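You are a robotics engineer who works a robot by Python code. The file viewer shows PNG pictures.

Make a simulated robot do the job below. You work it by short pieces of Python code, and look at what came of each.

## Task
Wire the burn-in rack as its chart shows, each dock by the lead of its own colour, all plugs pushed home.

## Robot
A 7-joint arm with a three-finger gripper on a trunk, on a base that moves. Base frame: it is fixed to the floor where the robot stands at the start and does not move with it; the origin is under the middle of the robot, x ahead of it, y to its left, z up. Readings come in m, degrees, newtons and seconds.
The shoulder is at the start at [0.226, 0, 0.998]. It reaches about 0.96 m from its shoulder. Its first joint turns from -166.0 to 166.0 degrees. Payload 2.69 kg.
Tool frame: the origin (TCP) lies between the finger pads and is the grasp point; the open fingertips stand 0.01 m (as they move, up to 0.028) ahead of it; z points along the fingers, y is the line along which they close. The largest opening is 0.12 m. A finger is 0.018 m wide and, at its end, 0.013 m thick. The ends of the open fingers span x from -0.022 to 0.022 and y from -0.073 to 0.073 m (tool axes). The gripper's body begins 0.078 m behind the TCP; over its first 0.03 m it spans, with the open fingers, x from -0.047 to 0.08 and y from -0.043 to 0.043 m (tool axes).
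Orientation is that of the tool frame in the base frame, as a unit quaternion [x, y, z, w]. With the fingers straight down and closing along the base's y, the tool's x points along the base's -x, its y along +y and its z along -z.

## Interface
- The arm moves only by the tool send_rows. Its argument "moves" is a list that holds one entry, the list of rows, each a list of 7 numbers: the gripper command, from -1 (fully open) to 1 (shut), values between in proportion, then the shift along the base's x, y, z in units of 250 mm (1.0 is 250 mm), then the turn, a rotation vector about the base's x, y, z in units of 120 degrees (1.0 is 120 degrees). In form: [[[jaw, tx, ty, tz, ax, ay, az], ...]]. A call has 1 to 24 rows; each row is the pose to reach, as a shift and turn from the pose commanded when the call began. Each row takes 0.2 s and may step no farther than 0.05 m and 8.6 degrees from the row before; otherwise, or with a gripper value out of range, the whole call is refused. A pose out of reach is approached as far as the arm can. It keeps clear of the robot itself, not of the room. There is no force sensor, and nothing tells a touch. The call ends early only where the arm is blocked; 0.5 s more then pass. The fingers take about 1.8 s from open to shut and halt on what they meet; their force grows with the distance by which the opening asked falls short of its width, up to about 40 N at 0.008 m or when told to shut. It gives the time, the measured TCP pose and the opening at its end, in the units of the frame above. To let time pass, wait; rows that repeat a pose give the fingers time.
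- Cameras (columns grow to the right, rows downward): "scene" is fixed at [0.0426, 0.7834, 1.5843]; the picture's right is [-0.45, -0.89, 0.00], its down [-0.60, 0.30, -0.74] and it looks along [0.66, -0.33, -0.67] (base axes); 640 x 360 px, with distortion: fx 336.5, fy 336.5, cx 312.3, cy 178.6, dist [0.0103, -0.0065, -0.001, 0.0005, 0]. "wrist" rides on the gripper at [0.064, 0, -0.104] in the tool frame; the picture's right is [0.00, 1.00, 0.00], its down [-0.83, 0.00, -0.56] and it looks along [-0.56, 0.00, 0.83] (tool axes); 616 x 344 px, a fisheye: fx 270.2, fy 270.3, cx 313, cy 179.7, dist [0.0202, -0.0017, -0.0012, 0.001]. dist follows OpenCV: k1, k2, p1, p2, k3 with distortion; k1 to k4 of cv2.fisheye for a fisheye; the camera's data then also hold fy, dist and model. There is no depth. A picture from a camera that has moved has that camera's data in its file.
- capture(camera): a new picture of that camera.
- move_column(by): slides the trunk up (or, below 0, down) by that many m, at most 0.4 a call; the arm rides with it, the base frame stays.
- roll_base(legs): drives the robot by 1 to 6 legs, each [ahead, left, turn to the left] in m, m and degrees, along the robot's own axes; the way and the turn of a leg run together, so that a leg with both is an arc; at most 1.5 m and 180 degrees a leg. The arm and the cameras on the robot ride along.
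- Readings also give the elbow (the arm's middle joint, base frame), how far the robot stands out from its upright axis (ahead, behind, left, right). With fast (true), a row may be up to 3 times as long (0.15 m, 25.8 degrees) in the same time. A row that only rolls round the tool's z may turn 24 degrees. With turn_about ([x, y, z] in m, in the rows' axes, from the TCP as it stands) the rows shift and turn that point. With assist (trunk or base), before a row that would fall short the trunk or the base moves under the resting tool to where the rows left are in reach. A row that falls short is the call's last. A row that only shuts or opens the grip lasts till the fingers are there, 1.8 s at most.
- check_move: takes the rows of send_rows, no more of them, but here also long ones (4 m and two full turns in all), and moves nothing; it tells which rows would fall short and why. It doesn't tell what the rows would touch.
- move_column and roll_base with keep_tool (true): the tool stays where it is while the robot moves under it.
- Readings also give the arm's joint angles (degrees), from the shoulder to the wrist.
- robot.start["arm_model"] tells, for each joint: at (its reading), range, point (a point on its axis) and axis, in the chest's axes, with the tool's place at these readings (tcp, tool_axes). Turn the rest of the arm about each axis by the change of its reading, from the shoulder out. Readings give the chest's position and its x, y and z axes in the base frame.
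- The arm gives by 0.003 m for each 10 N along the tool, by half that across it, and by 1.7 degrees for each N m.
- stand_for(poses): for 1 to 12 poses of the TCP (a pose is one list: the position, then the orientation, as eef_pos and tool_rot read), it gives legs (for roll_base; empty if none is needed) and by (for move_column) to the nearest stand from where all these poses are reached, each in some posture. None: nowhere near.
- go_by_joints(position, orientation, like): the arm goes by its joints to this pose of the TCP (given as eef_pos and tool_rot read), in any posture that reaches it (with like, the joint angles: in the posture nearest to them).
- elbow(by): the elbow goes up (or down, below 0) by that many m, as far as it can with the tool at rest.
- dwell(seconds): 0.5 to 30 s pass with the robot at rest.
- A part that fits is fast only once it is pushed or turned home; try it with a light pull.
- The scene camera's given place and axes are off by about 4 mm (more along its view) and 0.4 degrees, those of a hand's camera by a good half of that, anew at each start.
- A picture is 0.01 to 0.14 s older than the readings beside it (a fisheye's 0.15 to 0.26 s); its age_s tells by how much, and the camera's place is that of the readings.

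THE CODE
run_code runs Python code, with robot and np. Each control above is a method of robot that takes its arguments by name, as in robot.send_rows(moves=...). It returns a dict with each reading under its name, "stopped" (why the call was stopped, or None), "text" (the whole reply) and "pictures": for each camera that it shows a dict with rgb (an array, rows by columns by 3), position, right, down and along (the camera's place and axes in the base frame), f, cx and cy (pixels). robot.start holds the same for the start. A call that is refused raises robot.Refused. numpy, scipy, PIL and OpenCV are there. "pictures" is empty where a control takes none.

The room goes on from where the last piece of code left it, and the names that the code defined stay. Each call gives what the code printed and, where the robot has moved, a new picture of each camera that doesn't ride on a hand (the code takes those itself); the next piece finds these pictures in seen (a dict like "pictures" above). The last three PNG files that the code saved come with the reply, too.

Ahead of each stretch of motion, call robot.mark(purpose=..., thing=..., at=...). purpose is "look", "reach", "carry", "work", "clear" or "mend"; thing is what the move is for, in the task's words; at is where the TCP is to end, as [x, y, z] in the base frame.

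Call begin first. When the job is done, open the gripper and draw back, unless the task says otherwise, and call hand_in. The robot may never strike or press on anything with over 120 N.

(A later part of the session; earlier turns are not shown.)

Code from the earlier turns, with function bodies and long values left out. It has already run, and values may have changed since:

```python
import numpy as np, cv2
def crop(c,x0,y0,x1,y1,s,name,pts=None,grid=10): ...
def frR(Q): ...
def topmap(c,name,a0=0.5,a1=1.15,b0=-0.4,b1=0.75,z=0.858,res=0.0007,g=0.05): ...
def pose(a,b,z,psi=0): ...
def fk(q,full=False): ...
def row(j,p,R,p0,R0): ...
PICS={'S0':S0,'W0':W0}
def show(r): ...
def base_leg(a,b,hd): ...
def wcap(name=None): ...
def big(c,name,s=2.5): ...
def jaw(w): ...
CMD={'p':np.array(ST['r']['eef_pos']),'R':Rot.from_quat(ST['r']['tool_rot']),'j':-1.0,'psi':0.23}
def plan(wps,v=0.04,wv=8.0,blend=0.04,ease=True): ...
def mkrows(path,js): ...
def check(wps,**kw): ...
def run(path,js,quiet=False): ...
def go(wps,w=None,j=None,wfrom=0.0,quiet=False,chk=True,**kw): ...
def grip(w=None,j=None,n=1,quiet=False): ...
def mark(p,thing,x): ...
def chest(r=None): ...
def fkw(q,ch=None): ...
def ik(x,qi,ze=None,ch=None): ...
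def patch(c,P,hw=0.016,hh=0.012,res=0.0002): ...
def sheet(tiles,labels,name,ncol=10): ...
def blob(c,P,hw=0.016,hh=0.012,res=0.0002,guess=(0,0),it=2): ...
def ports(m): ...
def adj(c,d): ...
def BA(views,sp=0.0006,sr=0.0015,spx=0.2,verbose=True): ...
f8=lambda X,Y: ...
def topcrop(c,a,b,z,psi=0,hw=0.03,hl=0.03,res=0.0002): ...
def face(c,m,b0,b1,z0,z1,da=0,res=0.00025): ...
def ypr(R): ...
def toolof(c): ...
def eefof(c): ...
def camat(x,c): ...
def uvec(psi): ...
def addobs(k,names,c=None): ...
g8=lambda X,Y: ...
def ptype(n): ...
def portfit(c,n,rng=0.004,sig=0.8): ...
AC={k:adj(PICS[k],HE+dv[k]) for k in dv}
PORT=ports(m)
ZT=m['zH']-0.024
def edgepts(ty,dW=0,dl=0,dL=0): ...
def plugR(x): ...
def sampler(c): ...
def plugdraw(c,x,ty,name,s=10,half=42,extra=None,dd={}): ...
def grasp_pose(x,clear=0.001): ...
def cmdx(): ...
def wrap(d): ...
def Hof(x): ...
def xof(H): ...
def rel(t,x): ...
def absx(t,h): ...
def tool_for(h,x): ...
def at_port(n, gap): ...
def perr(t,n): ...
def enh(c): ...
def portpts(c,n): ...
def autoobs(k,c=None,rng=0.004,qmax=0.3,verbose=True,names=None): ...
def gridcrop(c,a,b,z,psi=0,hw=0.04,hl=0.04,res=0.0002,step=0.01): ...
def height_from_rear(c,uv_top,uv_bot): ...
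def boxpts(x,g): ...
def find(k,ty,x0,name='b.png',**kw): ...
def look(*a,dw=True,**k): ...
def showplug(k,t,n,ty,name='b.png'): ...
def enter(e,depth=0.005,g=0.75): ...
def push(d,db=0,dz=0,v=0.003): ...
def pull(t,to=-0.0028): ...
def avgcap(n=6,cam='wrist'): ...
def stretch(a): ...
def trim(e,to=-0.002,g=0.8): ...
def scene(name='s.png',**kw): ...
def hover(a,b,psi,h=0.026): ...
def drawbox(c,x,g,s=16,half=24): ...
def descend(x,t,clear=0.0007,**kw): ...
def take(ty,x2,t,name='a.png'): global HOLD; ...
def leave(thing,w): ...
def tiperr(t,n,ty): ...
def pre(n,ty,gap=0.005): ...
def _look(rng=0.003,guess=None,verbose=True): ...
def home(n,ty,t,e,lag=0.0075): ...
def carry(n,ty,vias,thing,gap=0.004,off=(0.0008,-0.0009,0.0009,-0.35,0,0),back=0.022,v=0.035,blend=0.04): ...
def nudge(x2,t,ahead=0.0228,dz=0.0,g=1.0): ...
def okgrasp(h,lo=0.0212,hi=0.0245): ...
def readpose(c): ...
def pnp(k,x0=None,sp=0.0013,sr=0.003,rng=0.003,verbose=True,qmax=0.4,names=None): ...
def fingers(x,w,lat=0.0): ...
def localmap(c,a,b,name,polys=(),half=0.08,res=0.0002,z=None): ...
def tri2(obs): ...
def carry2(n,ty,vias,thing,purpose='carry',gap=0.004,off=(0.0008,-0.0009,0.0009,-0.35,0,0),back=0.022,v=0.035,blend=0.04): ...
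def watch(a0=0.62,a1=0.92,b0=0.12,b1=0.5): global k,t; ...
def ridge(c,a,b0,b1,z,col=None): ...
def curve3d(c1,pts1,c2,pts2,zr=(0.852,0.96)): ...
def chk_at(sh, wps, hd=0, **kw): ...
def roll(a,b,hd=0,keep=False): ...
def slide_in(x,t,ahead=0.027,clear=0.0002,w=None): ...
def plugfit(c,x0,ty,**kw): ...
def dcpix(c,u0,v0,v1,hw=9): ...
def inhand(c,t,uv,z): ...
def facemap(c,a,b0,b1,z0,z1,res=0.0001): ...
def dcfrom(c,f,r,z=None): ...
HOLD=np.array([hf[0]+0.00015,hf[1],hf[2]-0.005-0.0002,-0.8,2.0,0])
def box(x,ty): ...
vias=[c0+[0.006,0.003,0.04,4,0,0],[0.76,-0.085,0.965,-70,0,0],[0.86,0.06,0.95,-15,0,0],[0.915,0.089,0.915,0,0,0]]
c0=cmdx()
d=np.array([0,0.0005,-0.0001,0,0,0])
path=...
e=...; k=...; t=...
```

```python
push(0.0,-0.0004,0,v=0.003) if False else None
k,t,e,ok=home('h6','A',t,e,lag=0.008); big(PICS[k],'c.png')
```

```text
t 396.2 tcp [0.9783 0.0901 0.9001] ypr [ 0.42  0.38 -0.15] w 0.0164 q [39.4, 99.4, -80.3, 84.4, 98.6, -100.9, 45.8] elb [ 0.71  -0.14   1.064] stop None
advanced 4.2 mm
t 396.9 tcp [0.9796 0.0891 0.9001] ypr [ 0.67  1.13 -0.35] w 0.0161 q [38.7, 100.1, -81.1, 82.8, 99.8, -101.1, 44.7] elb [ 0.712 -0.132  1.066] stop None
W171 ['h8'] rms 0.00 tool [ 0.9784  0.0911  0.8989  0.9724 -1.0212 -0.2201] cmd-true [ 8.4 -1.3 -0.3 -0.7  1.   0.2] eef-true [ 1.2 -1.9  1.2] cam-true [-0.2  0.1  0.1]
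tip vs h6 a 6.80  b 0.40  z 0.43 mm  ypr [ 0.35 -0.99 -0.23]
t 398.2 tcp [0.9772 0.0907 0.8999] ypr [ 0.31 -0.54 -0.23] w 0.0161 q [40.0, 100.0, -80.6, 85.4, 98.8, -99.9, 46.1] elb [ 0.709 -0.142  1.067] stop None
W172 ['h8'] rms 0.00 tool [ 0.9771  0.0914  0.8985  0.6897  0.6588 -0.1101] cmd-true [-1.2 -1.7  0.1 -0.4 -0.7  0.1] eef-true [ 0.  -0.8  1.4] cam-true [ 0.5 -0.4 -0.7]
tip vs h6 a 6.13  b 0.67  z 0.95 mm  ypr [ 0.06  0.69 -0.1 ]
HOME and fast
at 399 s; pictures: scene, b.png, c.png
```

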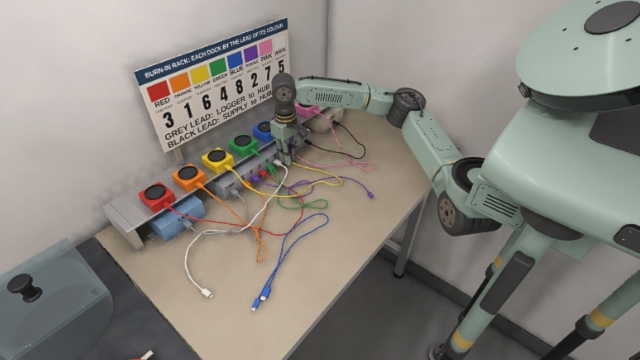

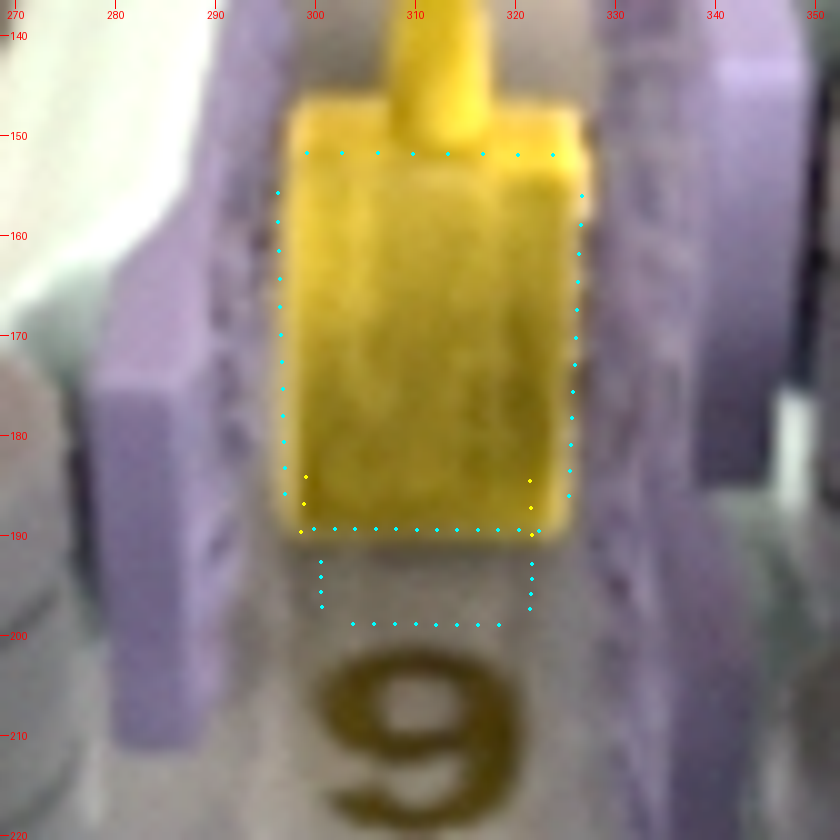

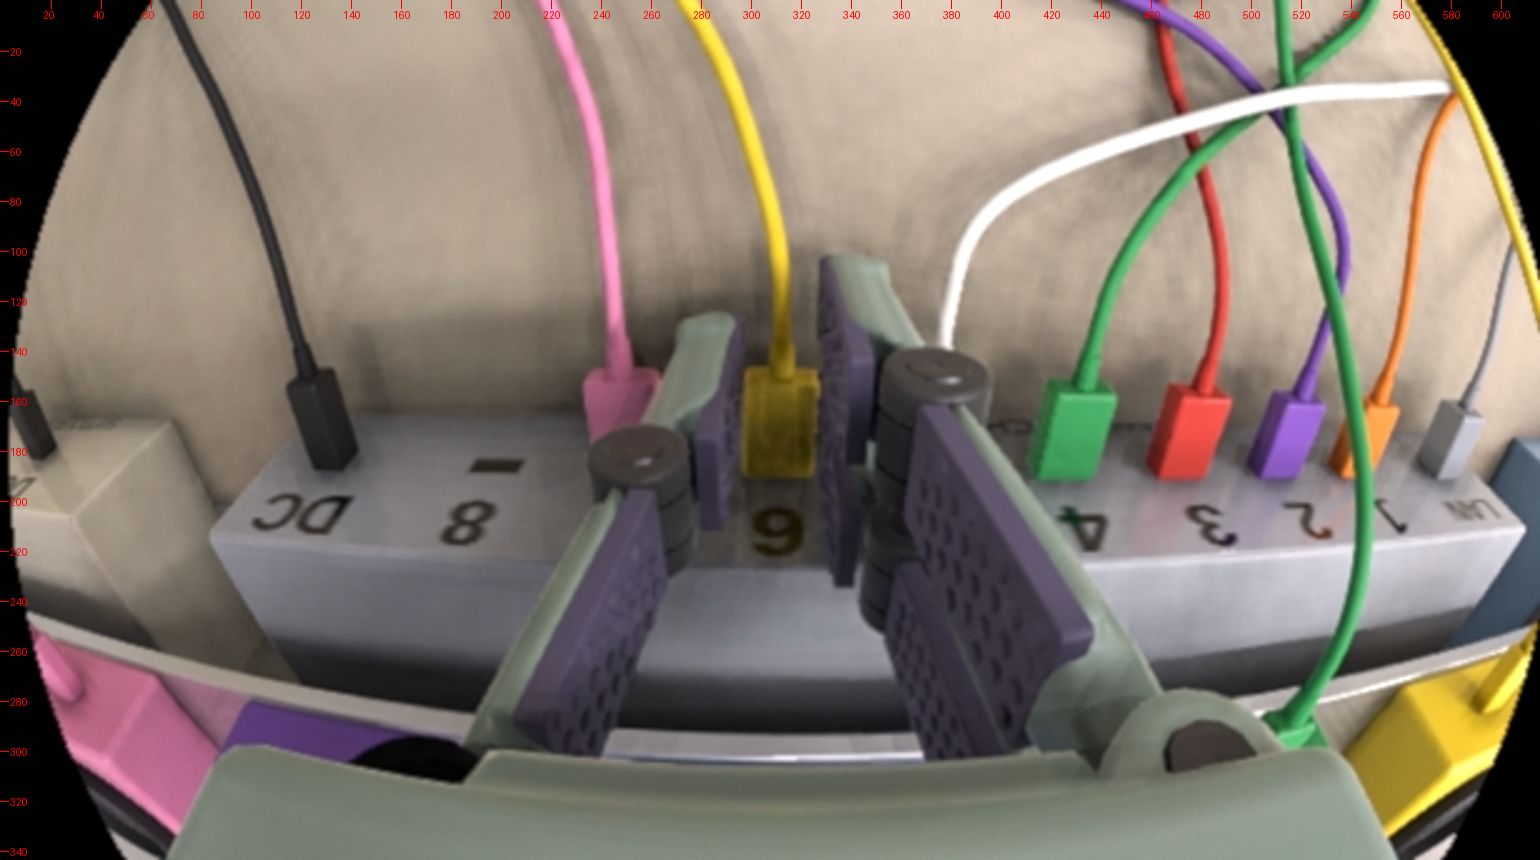

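```python
for n in ['h6','h4','h3','h2']:
    xx,_=plugfit(AC[k],np.r_[PORT[n]+[-0.0008,0,0],0,0,0],'A',wts=(1,1,1,0,0.3),rng=0.001,prng=0); print(n,((xx[:3]-PORT[n])*1e3).round(2),xx[3].round(1))
S=scene('s.png',a0=0.55,a1=1.1,b0=-0.4,b1=0.66,res=0.0007)
topmap(S,'a.png',0.62,0.80,0.36,0.56,ZT+0.005,0.0002,0.01)
```

```text
h6 [-1.04  0.89  0.  ] -0.1
h4 [-0.75  0.85  0.  ] 0.2
h3 [-0.96  0.3   0.  ] 1.4
h2 [-1.08  0.97  0.  ] 2.6
at 399 s; pictures: s.png, a.png
```

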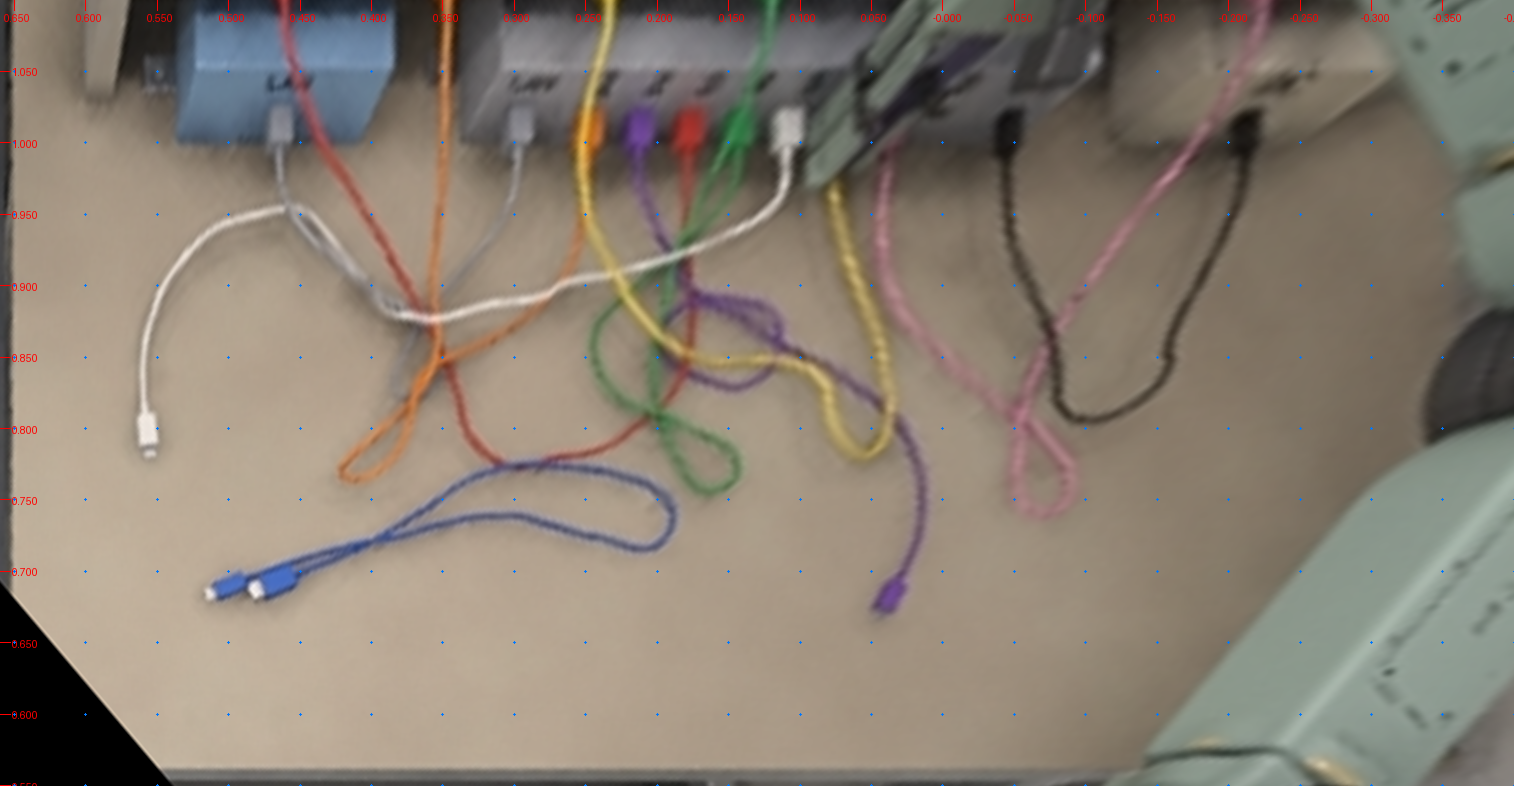

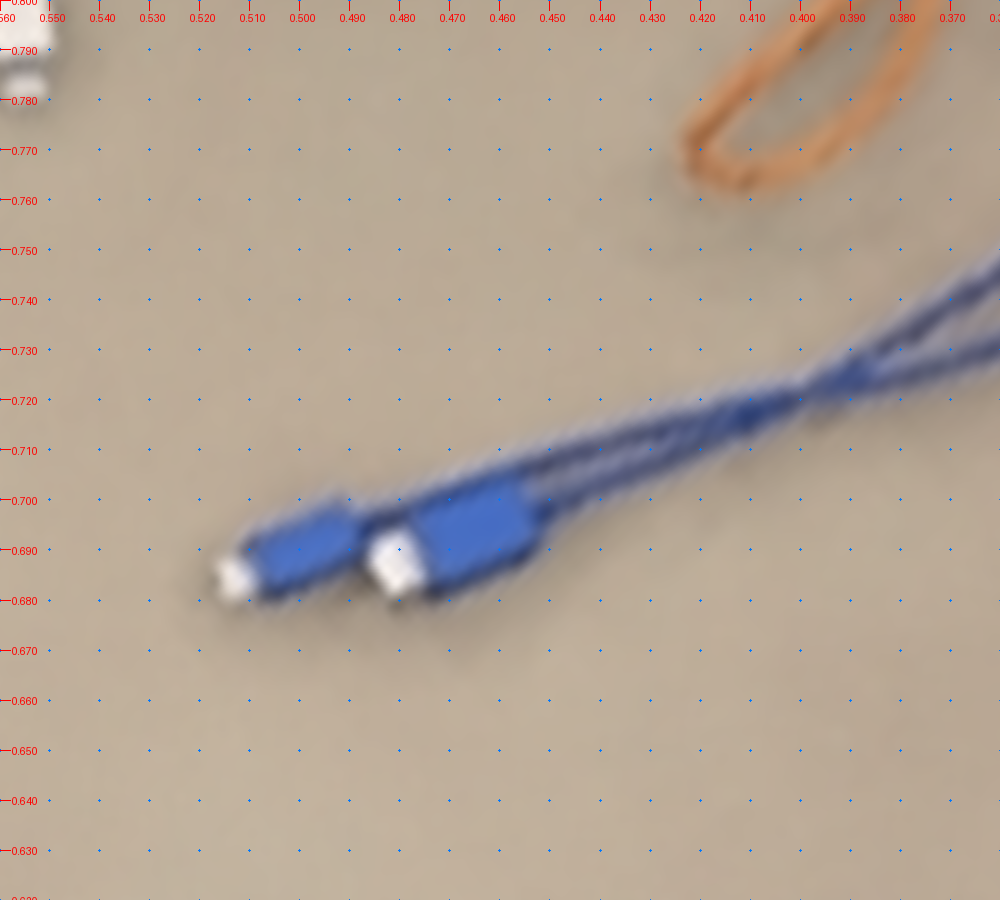

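```python
c0=leave('yellow lead, big plug',0.022)
XF=-0.0226
Hv=hover(0.686,0.510,110,h=0.028); e1,e2=uvec(110); Hv[:2]+=0.012*e1[:2]
mark('reach','blue lead, small plug',hover(0.686,0.510,110,h=0))
go([c0+[-0.006,0,0.05,0,0,0],[0.85,0.18,0.985,30,0,0],Hv+[0.03,-0.05,0.04,-12,0,0],Hv],w=0.019,wfrom=0.3,v=0.048,blend=0.04)
k,t=look(); big(PICS[k],'a.png'); x=find(k,'C',[0.687,0.508,110],rng=0.004,prng=6)
```

```text
t 402.8 tcp [0.6903 0.4965 0.9083] ypr [110.   0.   0.] w 0.0187 q [-8.8, 102.8, -80.1, 95.8, 103.9, -98.3, -3.9] elb [0.754 0.148 1.084] stop None
W173 [] rms -1.00 tool [  0.6897   0.4981   0.9077 110.3857   0.2683   0.0959] cmd-true [-0.5  1.7 -1.4 -0.4 -0.3 -0.1] eef-true [ 0.7 -2.   1. ] cam-true [ 0.5 -0.3  0.7]
plug [  0.6895   0.507    0.8555 112.4888   0.       0.    ] in hand mm [  8.12  -2.94 -52.2 ] [ 2.1  -0.27 -0.09]
at 403 s; pictures: scene, a.png, b.png
```

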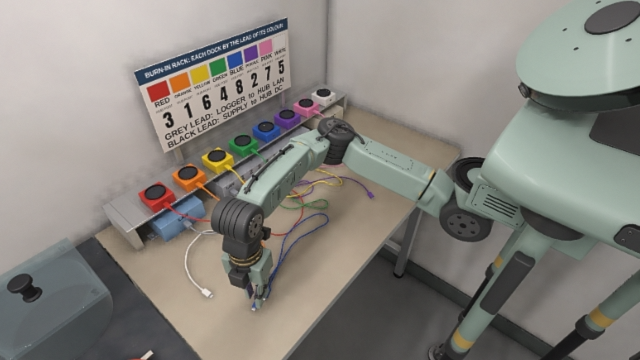

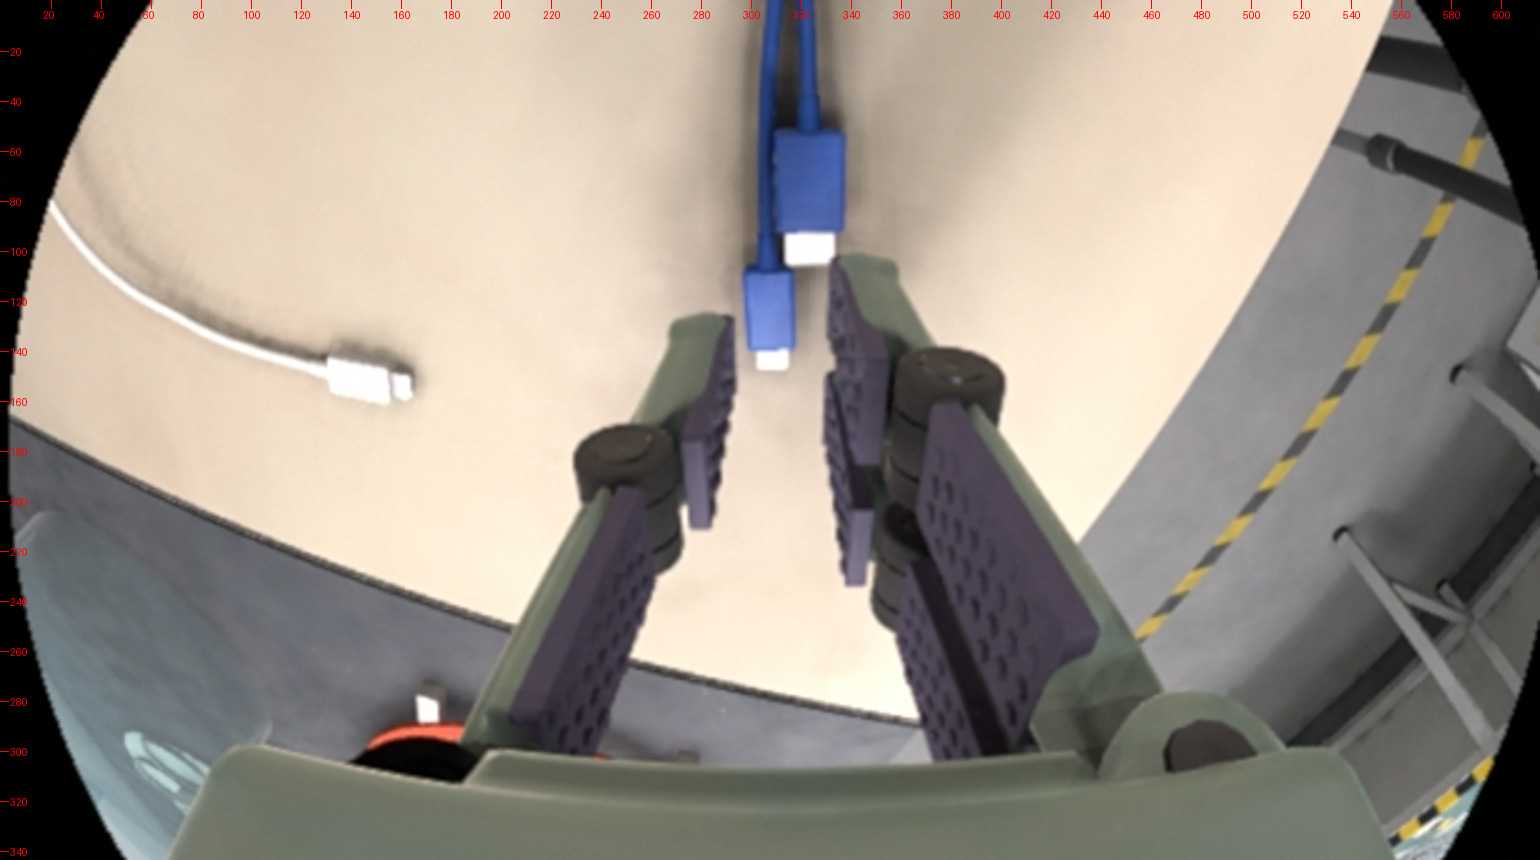

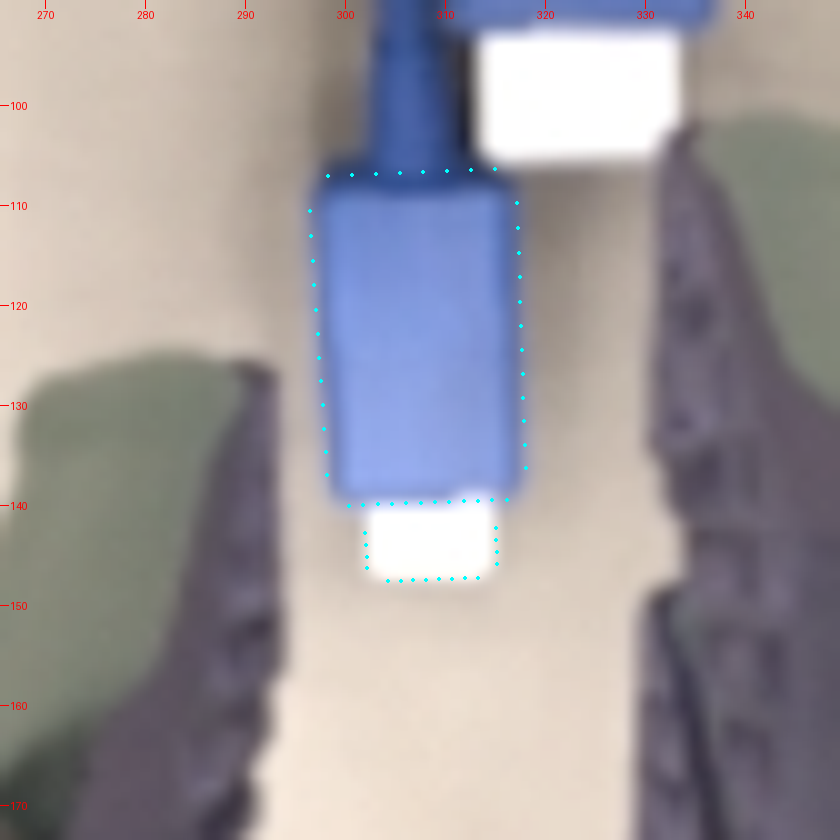

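```python
tt=t.copy(); c0=cmdx(); tt[:2]=0.5*(t[:2]+c0[:2]-np.array([0.0006,-0.0009]))
slide_in(x,tt,ahead=0.029,clear=0.0003)
k,t=look(); x2=find(k,'C',[x[0],x[1],x[3]],rng=0.003,prng=4); big(PICS[k],'a.png'); print(okgrasp(rel(t,x2)))
```

```text
t 404.4 tcp [0.6857 0.5101 0.8794] ypr [112.1   -0.17   0.19] w 0.0187 q [-10.7, 100.2, -82.3, 95.4, 101.0, -96.6, -5.2] elb [0.753 0.157 1.067] stop None
t 405.8 tcp [0.6979 0.485  0.878 ] ypr [112.1   -0.17   0.19] w 0.0187 q [-6.4, 100.4, -82.0, 98.8, 101.6, -96.1, -6.1] elb [0.763 0.132 1.068] stop None
W174 [] rms -1.00 tool [  0.697    0.4875   0.8769 112.4809   0.2439   0.2436] cmd-true [ 0.7 -1.1  2.8 -0.4 -0.2 -0.2] eef-true [ 0.9 -2.4  1. ] cam-true [0.3 0.1 0.7]
plug [  0.6906   0.5052   0.8555 113.5865   0.       0.    ] in hand mm [ 18.77  -1.01 -21.45] [ 1.1  -0.25 -0.24]
False
at 406 s; pictures: scene, b.png, a.png
```

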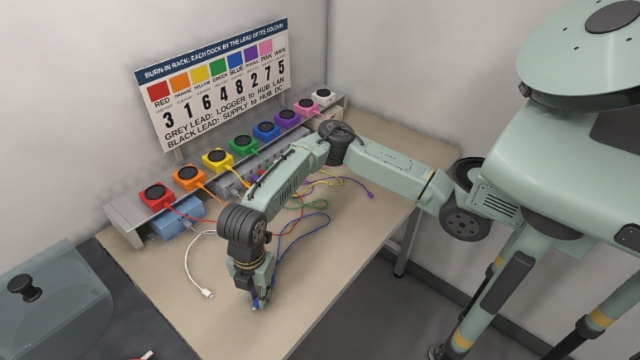

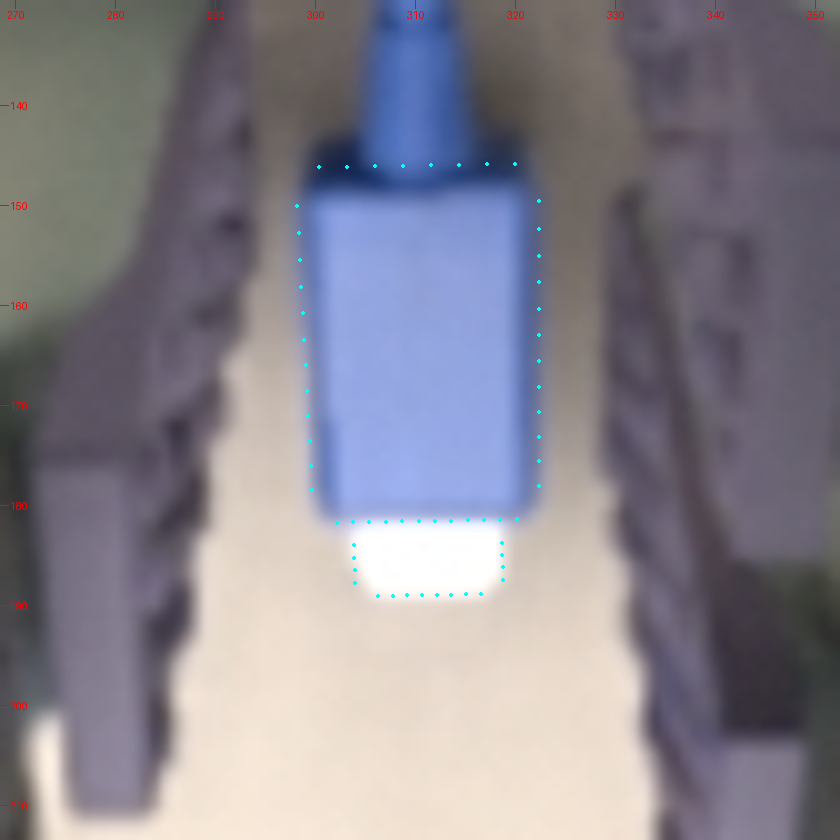

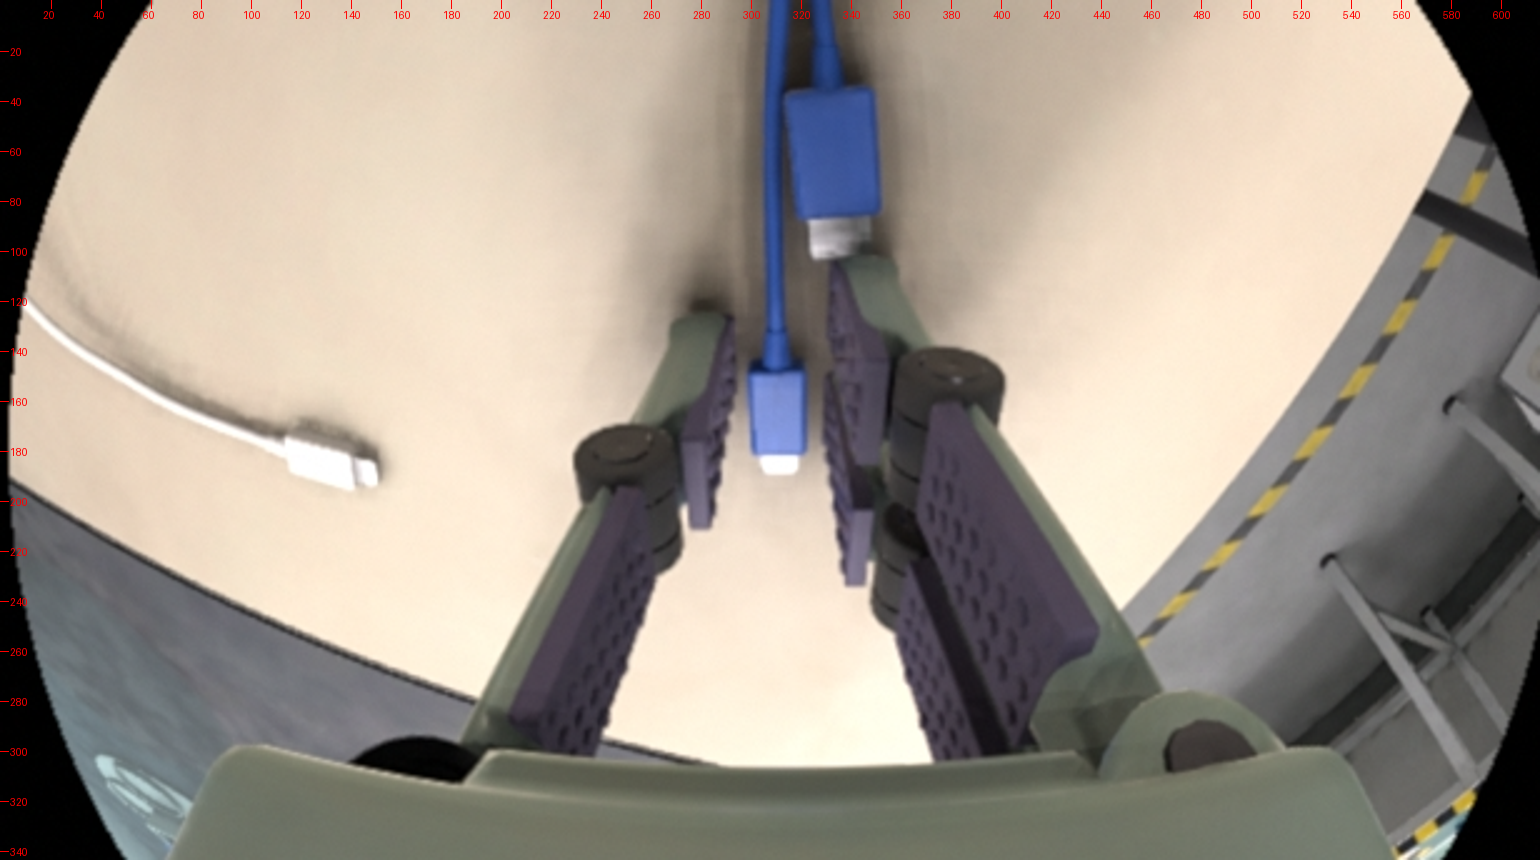

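```python
nudge(x2,t,ahead=0.0224)
k,t=look(); x2=find(k,'C',[x2[0],x2[1],x2[3]],rng=0.002,prng=2); h=rel(t,x2); print(okgrasp(h))
if okgrasp(h): k,t=take('C',x2,t); print(HOLD)
```

```text
t 407.2 tcp [0.698  0.482  0.8796] ypr [112.1   -0.21   0.09] w 0.0187 q [-5.9, 100.3, -81.8, 99.2, 101.6, -96.2, -6.1] elb [0.763 0.127 1.068] stop None
W175 [] rms -1.00 tool [  0.698    0.4837   0.8781 112.4852   0.2487   0.2498] cmd-true [ 1.2 -0.7  1.6 -0.4 -0.2 -0.2] eef-true [ 0.1 -1.8  1.3] cam-true [ 1.1 -0.5  0.4]
plug [  0.6906   0.5048   0.8555 113.963    0.       0.    ] in hand mm [ 22.23  -1.23 -22.67] [ 1.48 -0.26 -0.24]
True
t 408.4 tcp [0.6982 0.4819 0.8794] ypr [112.1   -0.17   0.19] w 0.0129 q [-5.9, 100.3, -81.9, 99.2, 101.6, -96.2, -6.2] elb [0.763 0.127 1.068] stop None
W176 [] rms -1.00 tool [  0.6981   0.4837   0.8781 112.487    0.2481   0.2478] cmd-true [ 1.2 -0.7  1.6 -0.4 -0.2 -0.2] eef-true [ 0.1 -1.8  1.3] cam-true [ 1.1 -0.5  0.4]
plug [  0.6903   0.5046   0.8555 112.2273   0.       0.    ] in hand mm [ 22.16  -0.94 -22.62] [-0.26 -0.25 -0.25]
size-based dz mm -2.13
[ 0.02215897 -0.00094144 -0.02262245 -0.26079781 -0.24700369  0.        ]
at 408 s; pictures: scene, b.png, a.png
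```

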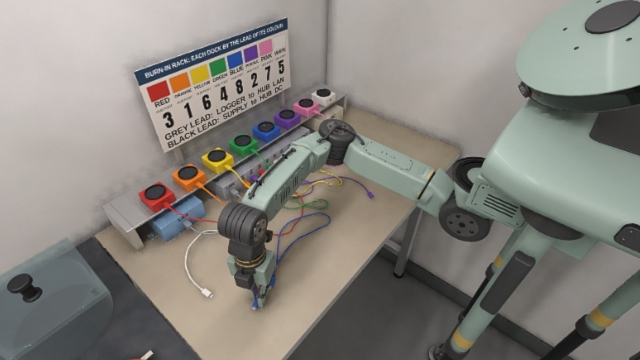

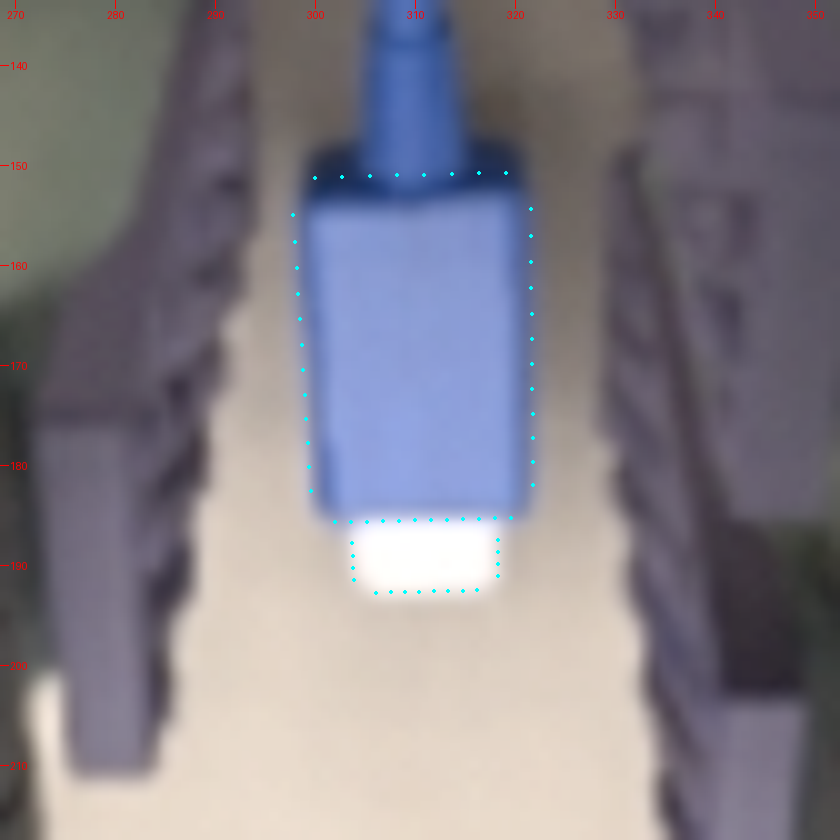

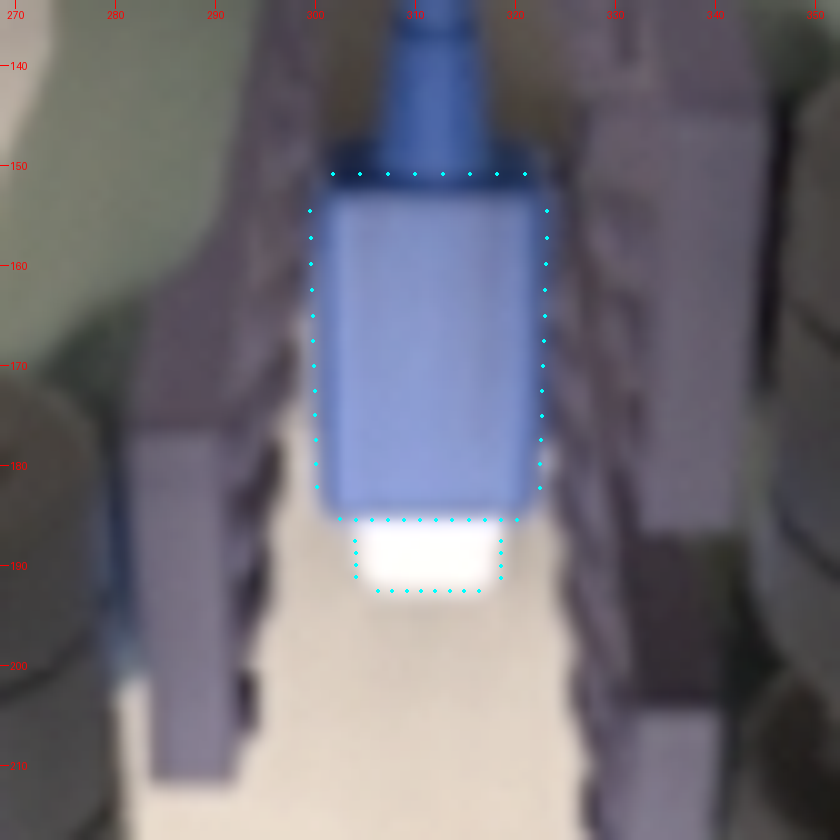

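```python
c0=cmdx()
vias=[c0+[0.004,-0.003,0.05,-2,0,0],[0.75,0.36,1.0,80,0,0],[0.85,0.16,1.02,25,0,0],[0.93,0.094,0.99,0,0,0]]
k,t,e=carry('blue','C',vias,'blue lead, small plug to the blue dock',v=0.04)
```

```text
t 412.9 tcp [1.0007 0.0891 0.9717] ypr [-0.27 -0.45 -0.09] w 0.0129 q [35.3, 108.4, -81.4, 72.9, 105.2, -102.9, 40.4] elb [ 0.71  -0.108  1.114] stop None
W177 ['purple', 'h8', 'white'] rms 0.02 tool [1.0011 0.0907 0.971  0.1592 0.5051 0.0248] cmd-true [-0.6  0.1  1.5 -0.2 -0.3 -0. ] eef-true [-0.2 -1.7  0.6] cam-true [-0.1 -0.6  1.1]
tip vs blue a -2.55  b -1.02  z -0.51 mm  ypr [-0.1   0.26  0.03]
at 413 s; pictures: scene, b.png, c.png
```

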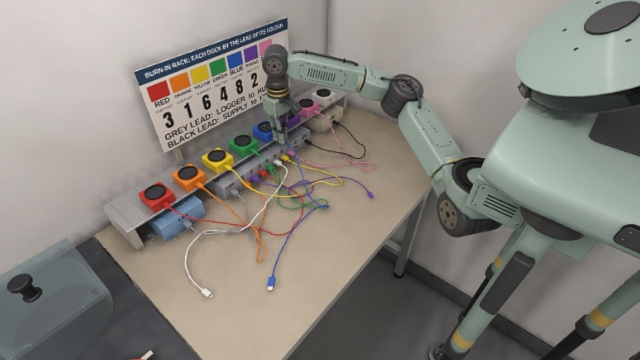

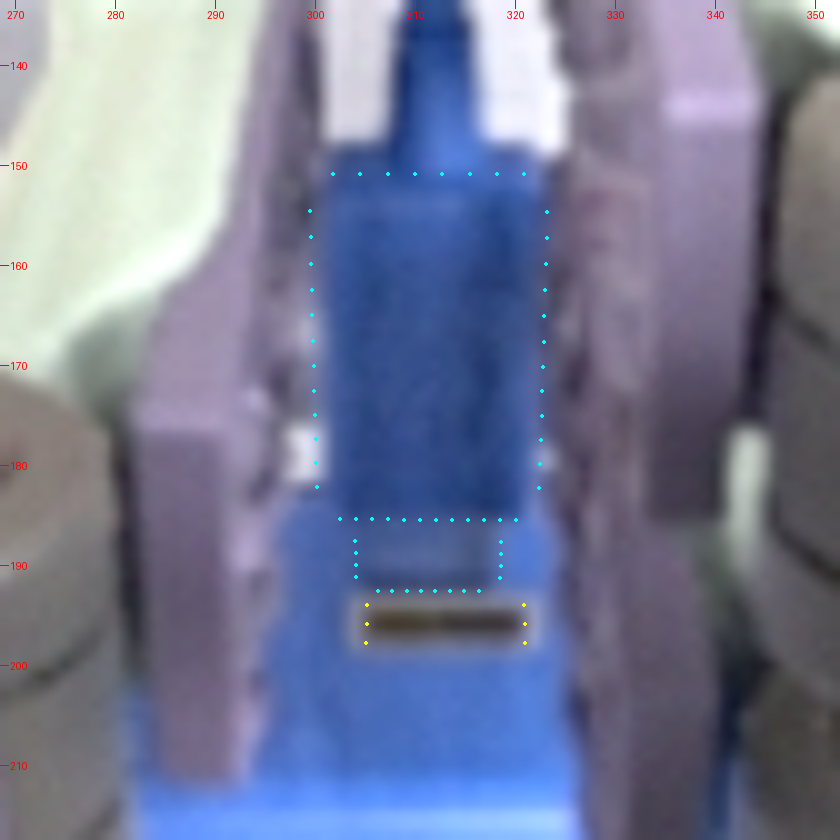

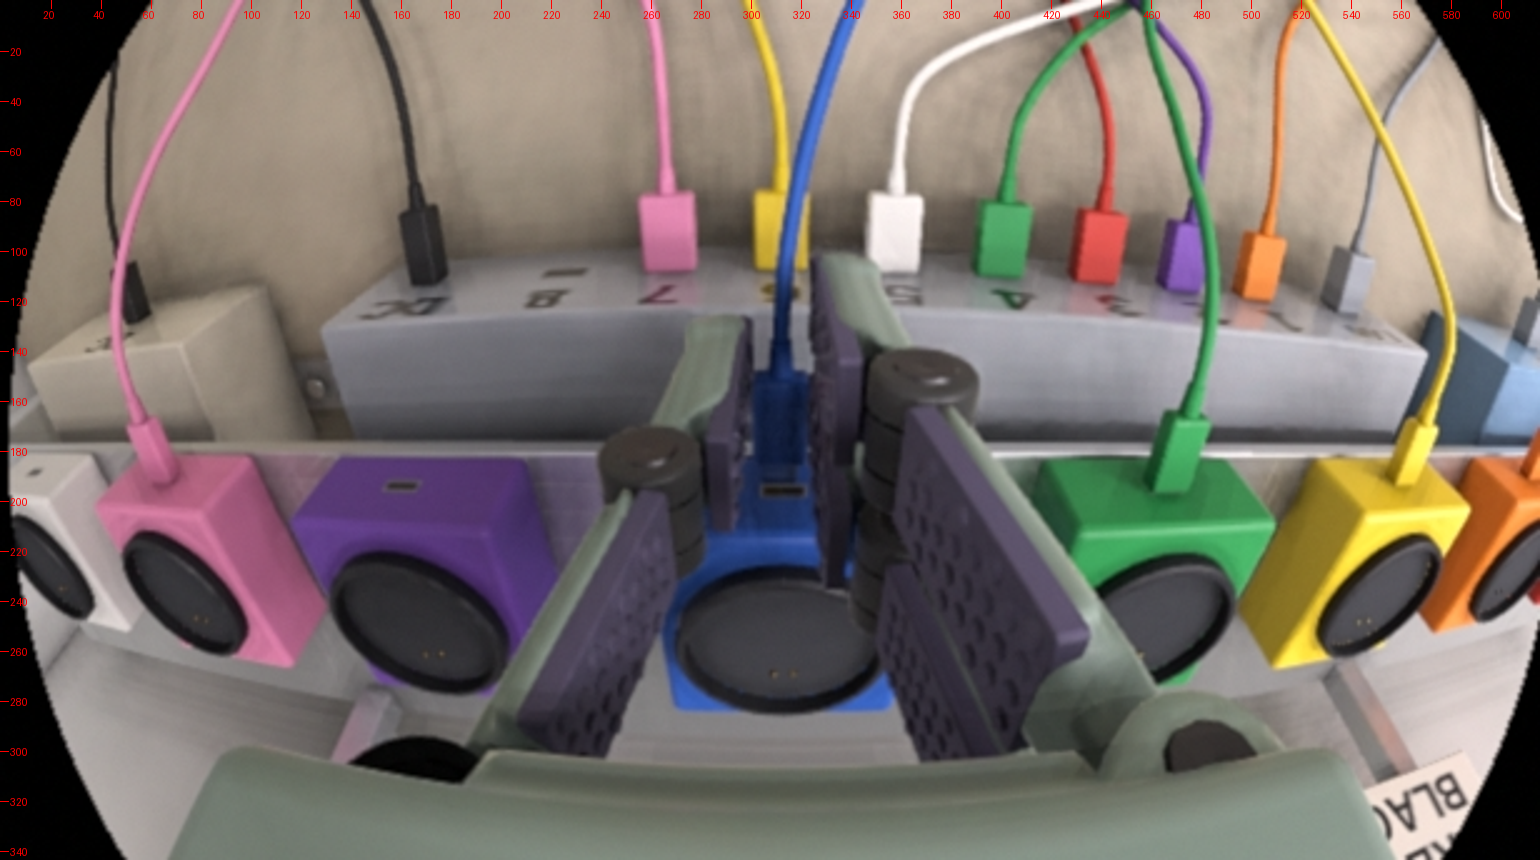

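```python
c0=cmdx(); d=np.array([0,0.0001,0.0,0,0,0])
path=np.array([c0+d+[0.001,0,0,0,0,0],c0+d+[0.002,0,0,0,0,0],c0+d+[0.0035,0,0,0,0,0],c0+d+[0.005,0,0,0,0,0],c0+d+[0.0068,0,0,0,0,0]])
run(path,[CMD['j']]*len(path))
k,t=look(); e=tiperr(t,'blue','C'); showplug(k,t,'blue','C')
```

```text
t 414.6 tcp [1.0054 0.0907 0.9726] ypr [-0.16 -0.09 -0.14] w 0.0129 q [34.3, 108.3, -81.7, 71.0, 104.9, -103.4, 39.5] elb [ 0.717 -0.106  1.114] stop None
W178 ['purple', 'h8', 'white'] rms 0.02 tool [1.0051 0.0912 0.9718 0.2677 0.2577 0.0794] cmd-true [ 2.2 -0.3  0.7 -0.4 -0.  -0.1] eef-true [ 0.4 -0.5  0.7] cam-true [ 0.3 -0.1 -0.3]
tip vs blue a 1.43  b -0.44  z 0.21 mm  ypr [0.01 0.01 0.08]
at 415 s; pictures: scene, b.png
```

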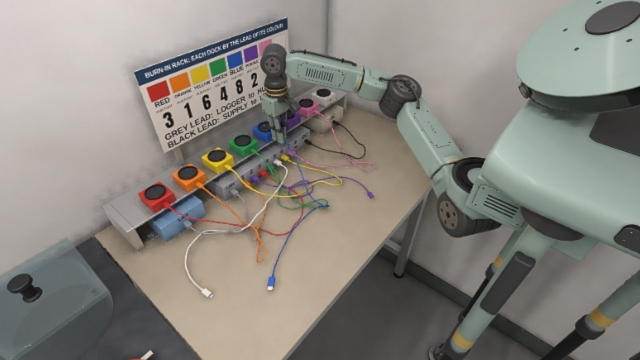

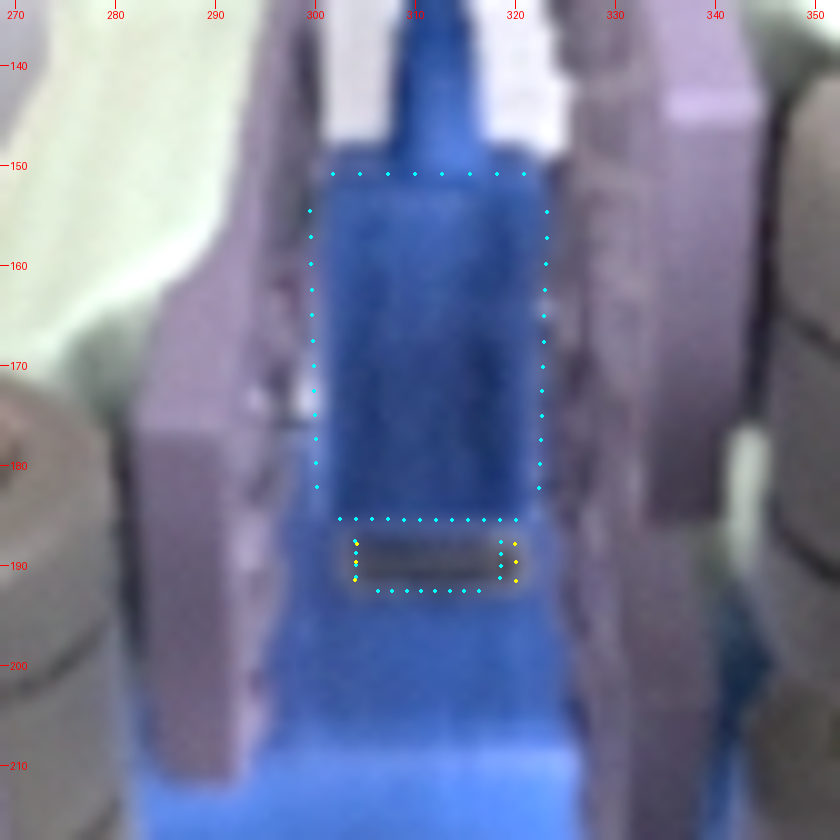

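```python
k,t,e,ok=home('blue','C',t,e,lag=0.008); big(PICS[k],'c.png')
S=scene('s.png',a0=0.55,a1=1.1,b0=-0.4,b1=0.66,res=0.0007)
```

```text
t 415.8 tcp [1.009  0.0914 0.9735] ypr [-0.16  0.02 -0.11] w 0.0129 q [33.6, 108.2, -81.9, 69.9, 104.7, -103.6, 39.0] elb [ 0.719 -0.104  1.113] stop None
advanced 3.5 mm
t 416.5 tcp [1.0092 0.0912 0.9718] ypr [ 0.08  0.99 -0.26] w 0.0129 q [32.5, 108.1, -82.2, 67.8, 104.7, -104.6, 37.9] elb [ 0.719 -0.098  1.113] stop None
W179 ['purple', 'h8', 'white'] rms 0.01 tool [ 1.0102  0.0918  0.9725  0.438  -0.7972 -0.0719] cmd-true [ 7.7 -0.9  0.  -0.5  1.   0.1] eef-true [-0.9 -0.6 -0.7] cam-true [ 0.3 -1.8  0.2]
tip vs blue a 6.03  b 0.15  z 0.36 mm  ypr [ 0.18 -1.04 -0.08]
t 417.8 tcp [1.0098 0.0914 0.9729] ypr [-0.05 -0.67 -0.14] w 0.0129 q [34.1, 108.0, -81.4, 70.8, 104.1, -103.2, 39.4] elb [ 0.716 -0.105  1.115] stop None
W180 ['purple', 'h8', 'white'] rms 0.01 tool [1.0093 0.0918 0.9718 0.2384 0.7914 0.1379] cmd-true [-1.6 -0.9  0.8 -0.3 -0.5 -0.1] eef-true [ 0.4 -0.4  1.1] cam-true [ 1.  -1.7  0.4]
tip vs blue a 5.80  b 0.13  z 0.42 mm  ypr [-0.02  0.54  0.14]
HOME and fast
at 418 s; pictures: scene, b.png, c.png, s.png
```

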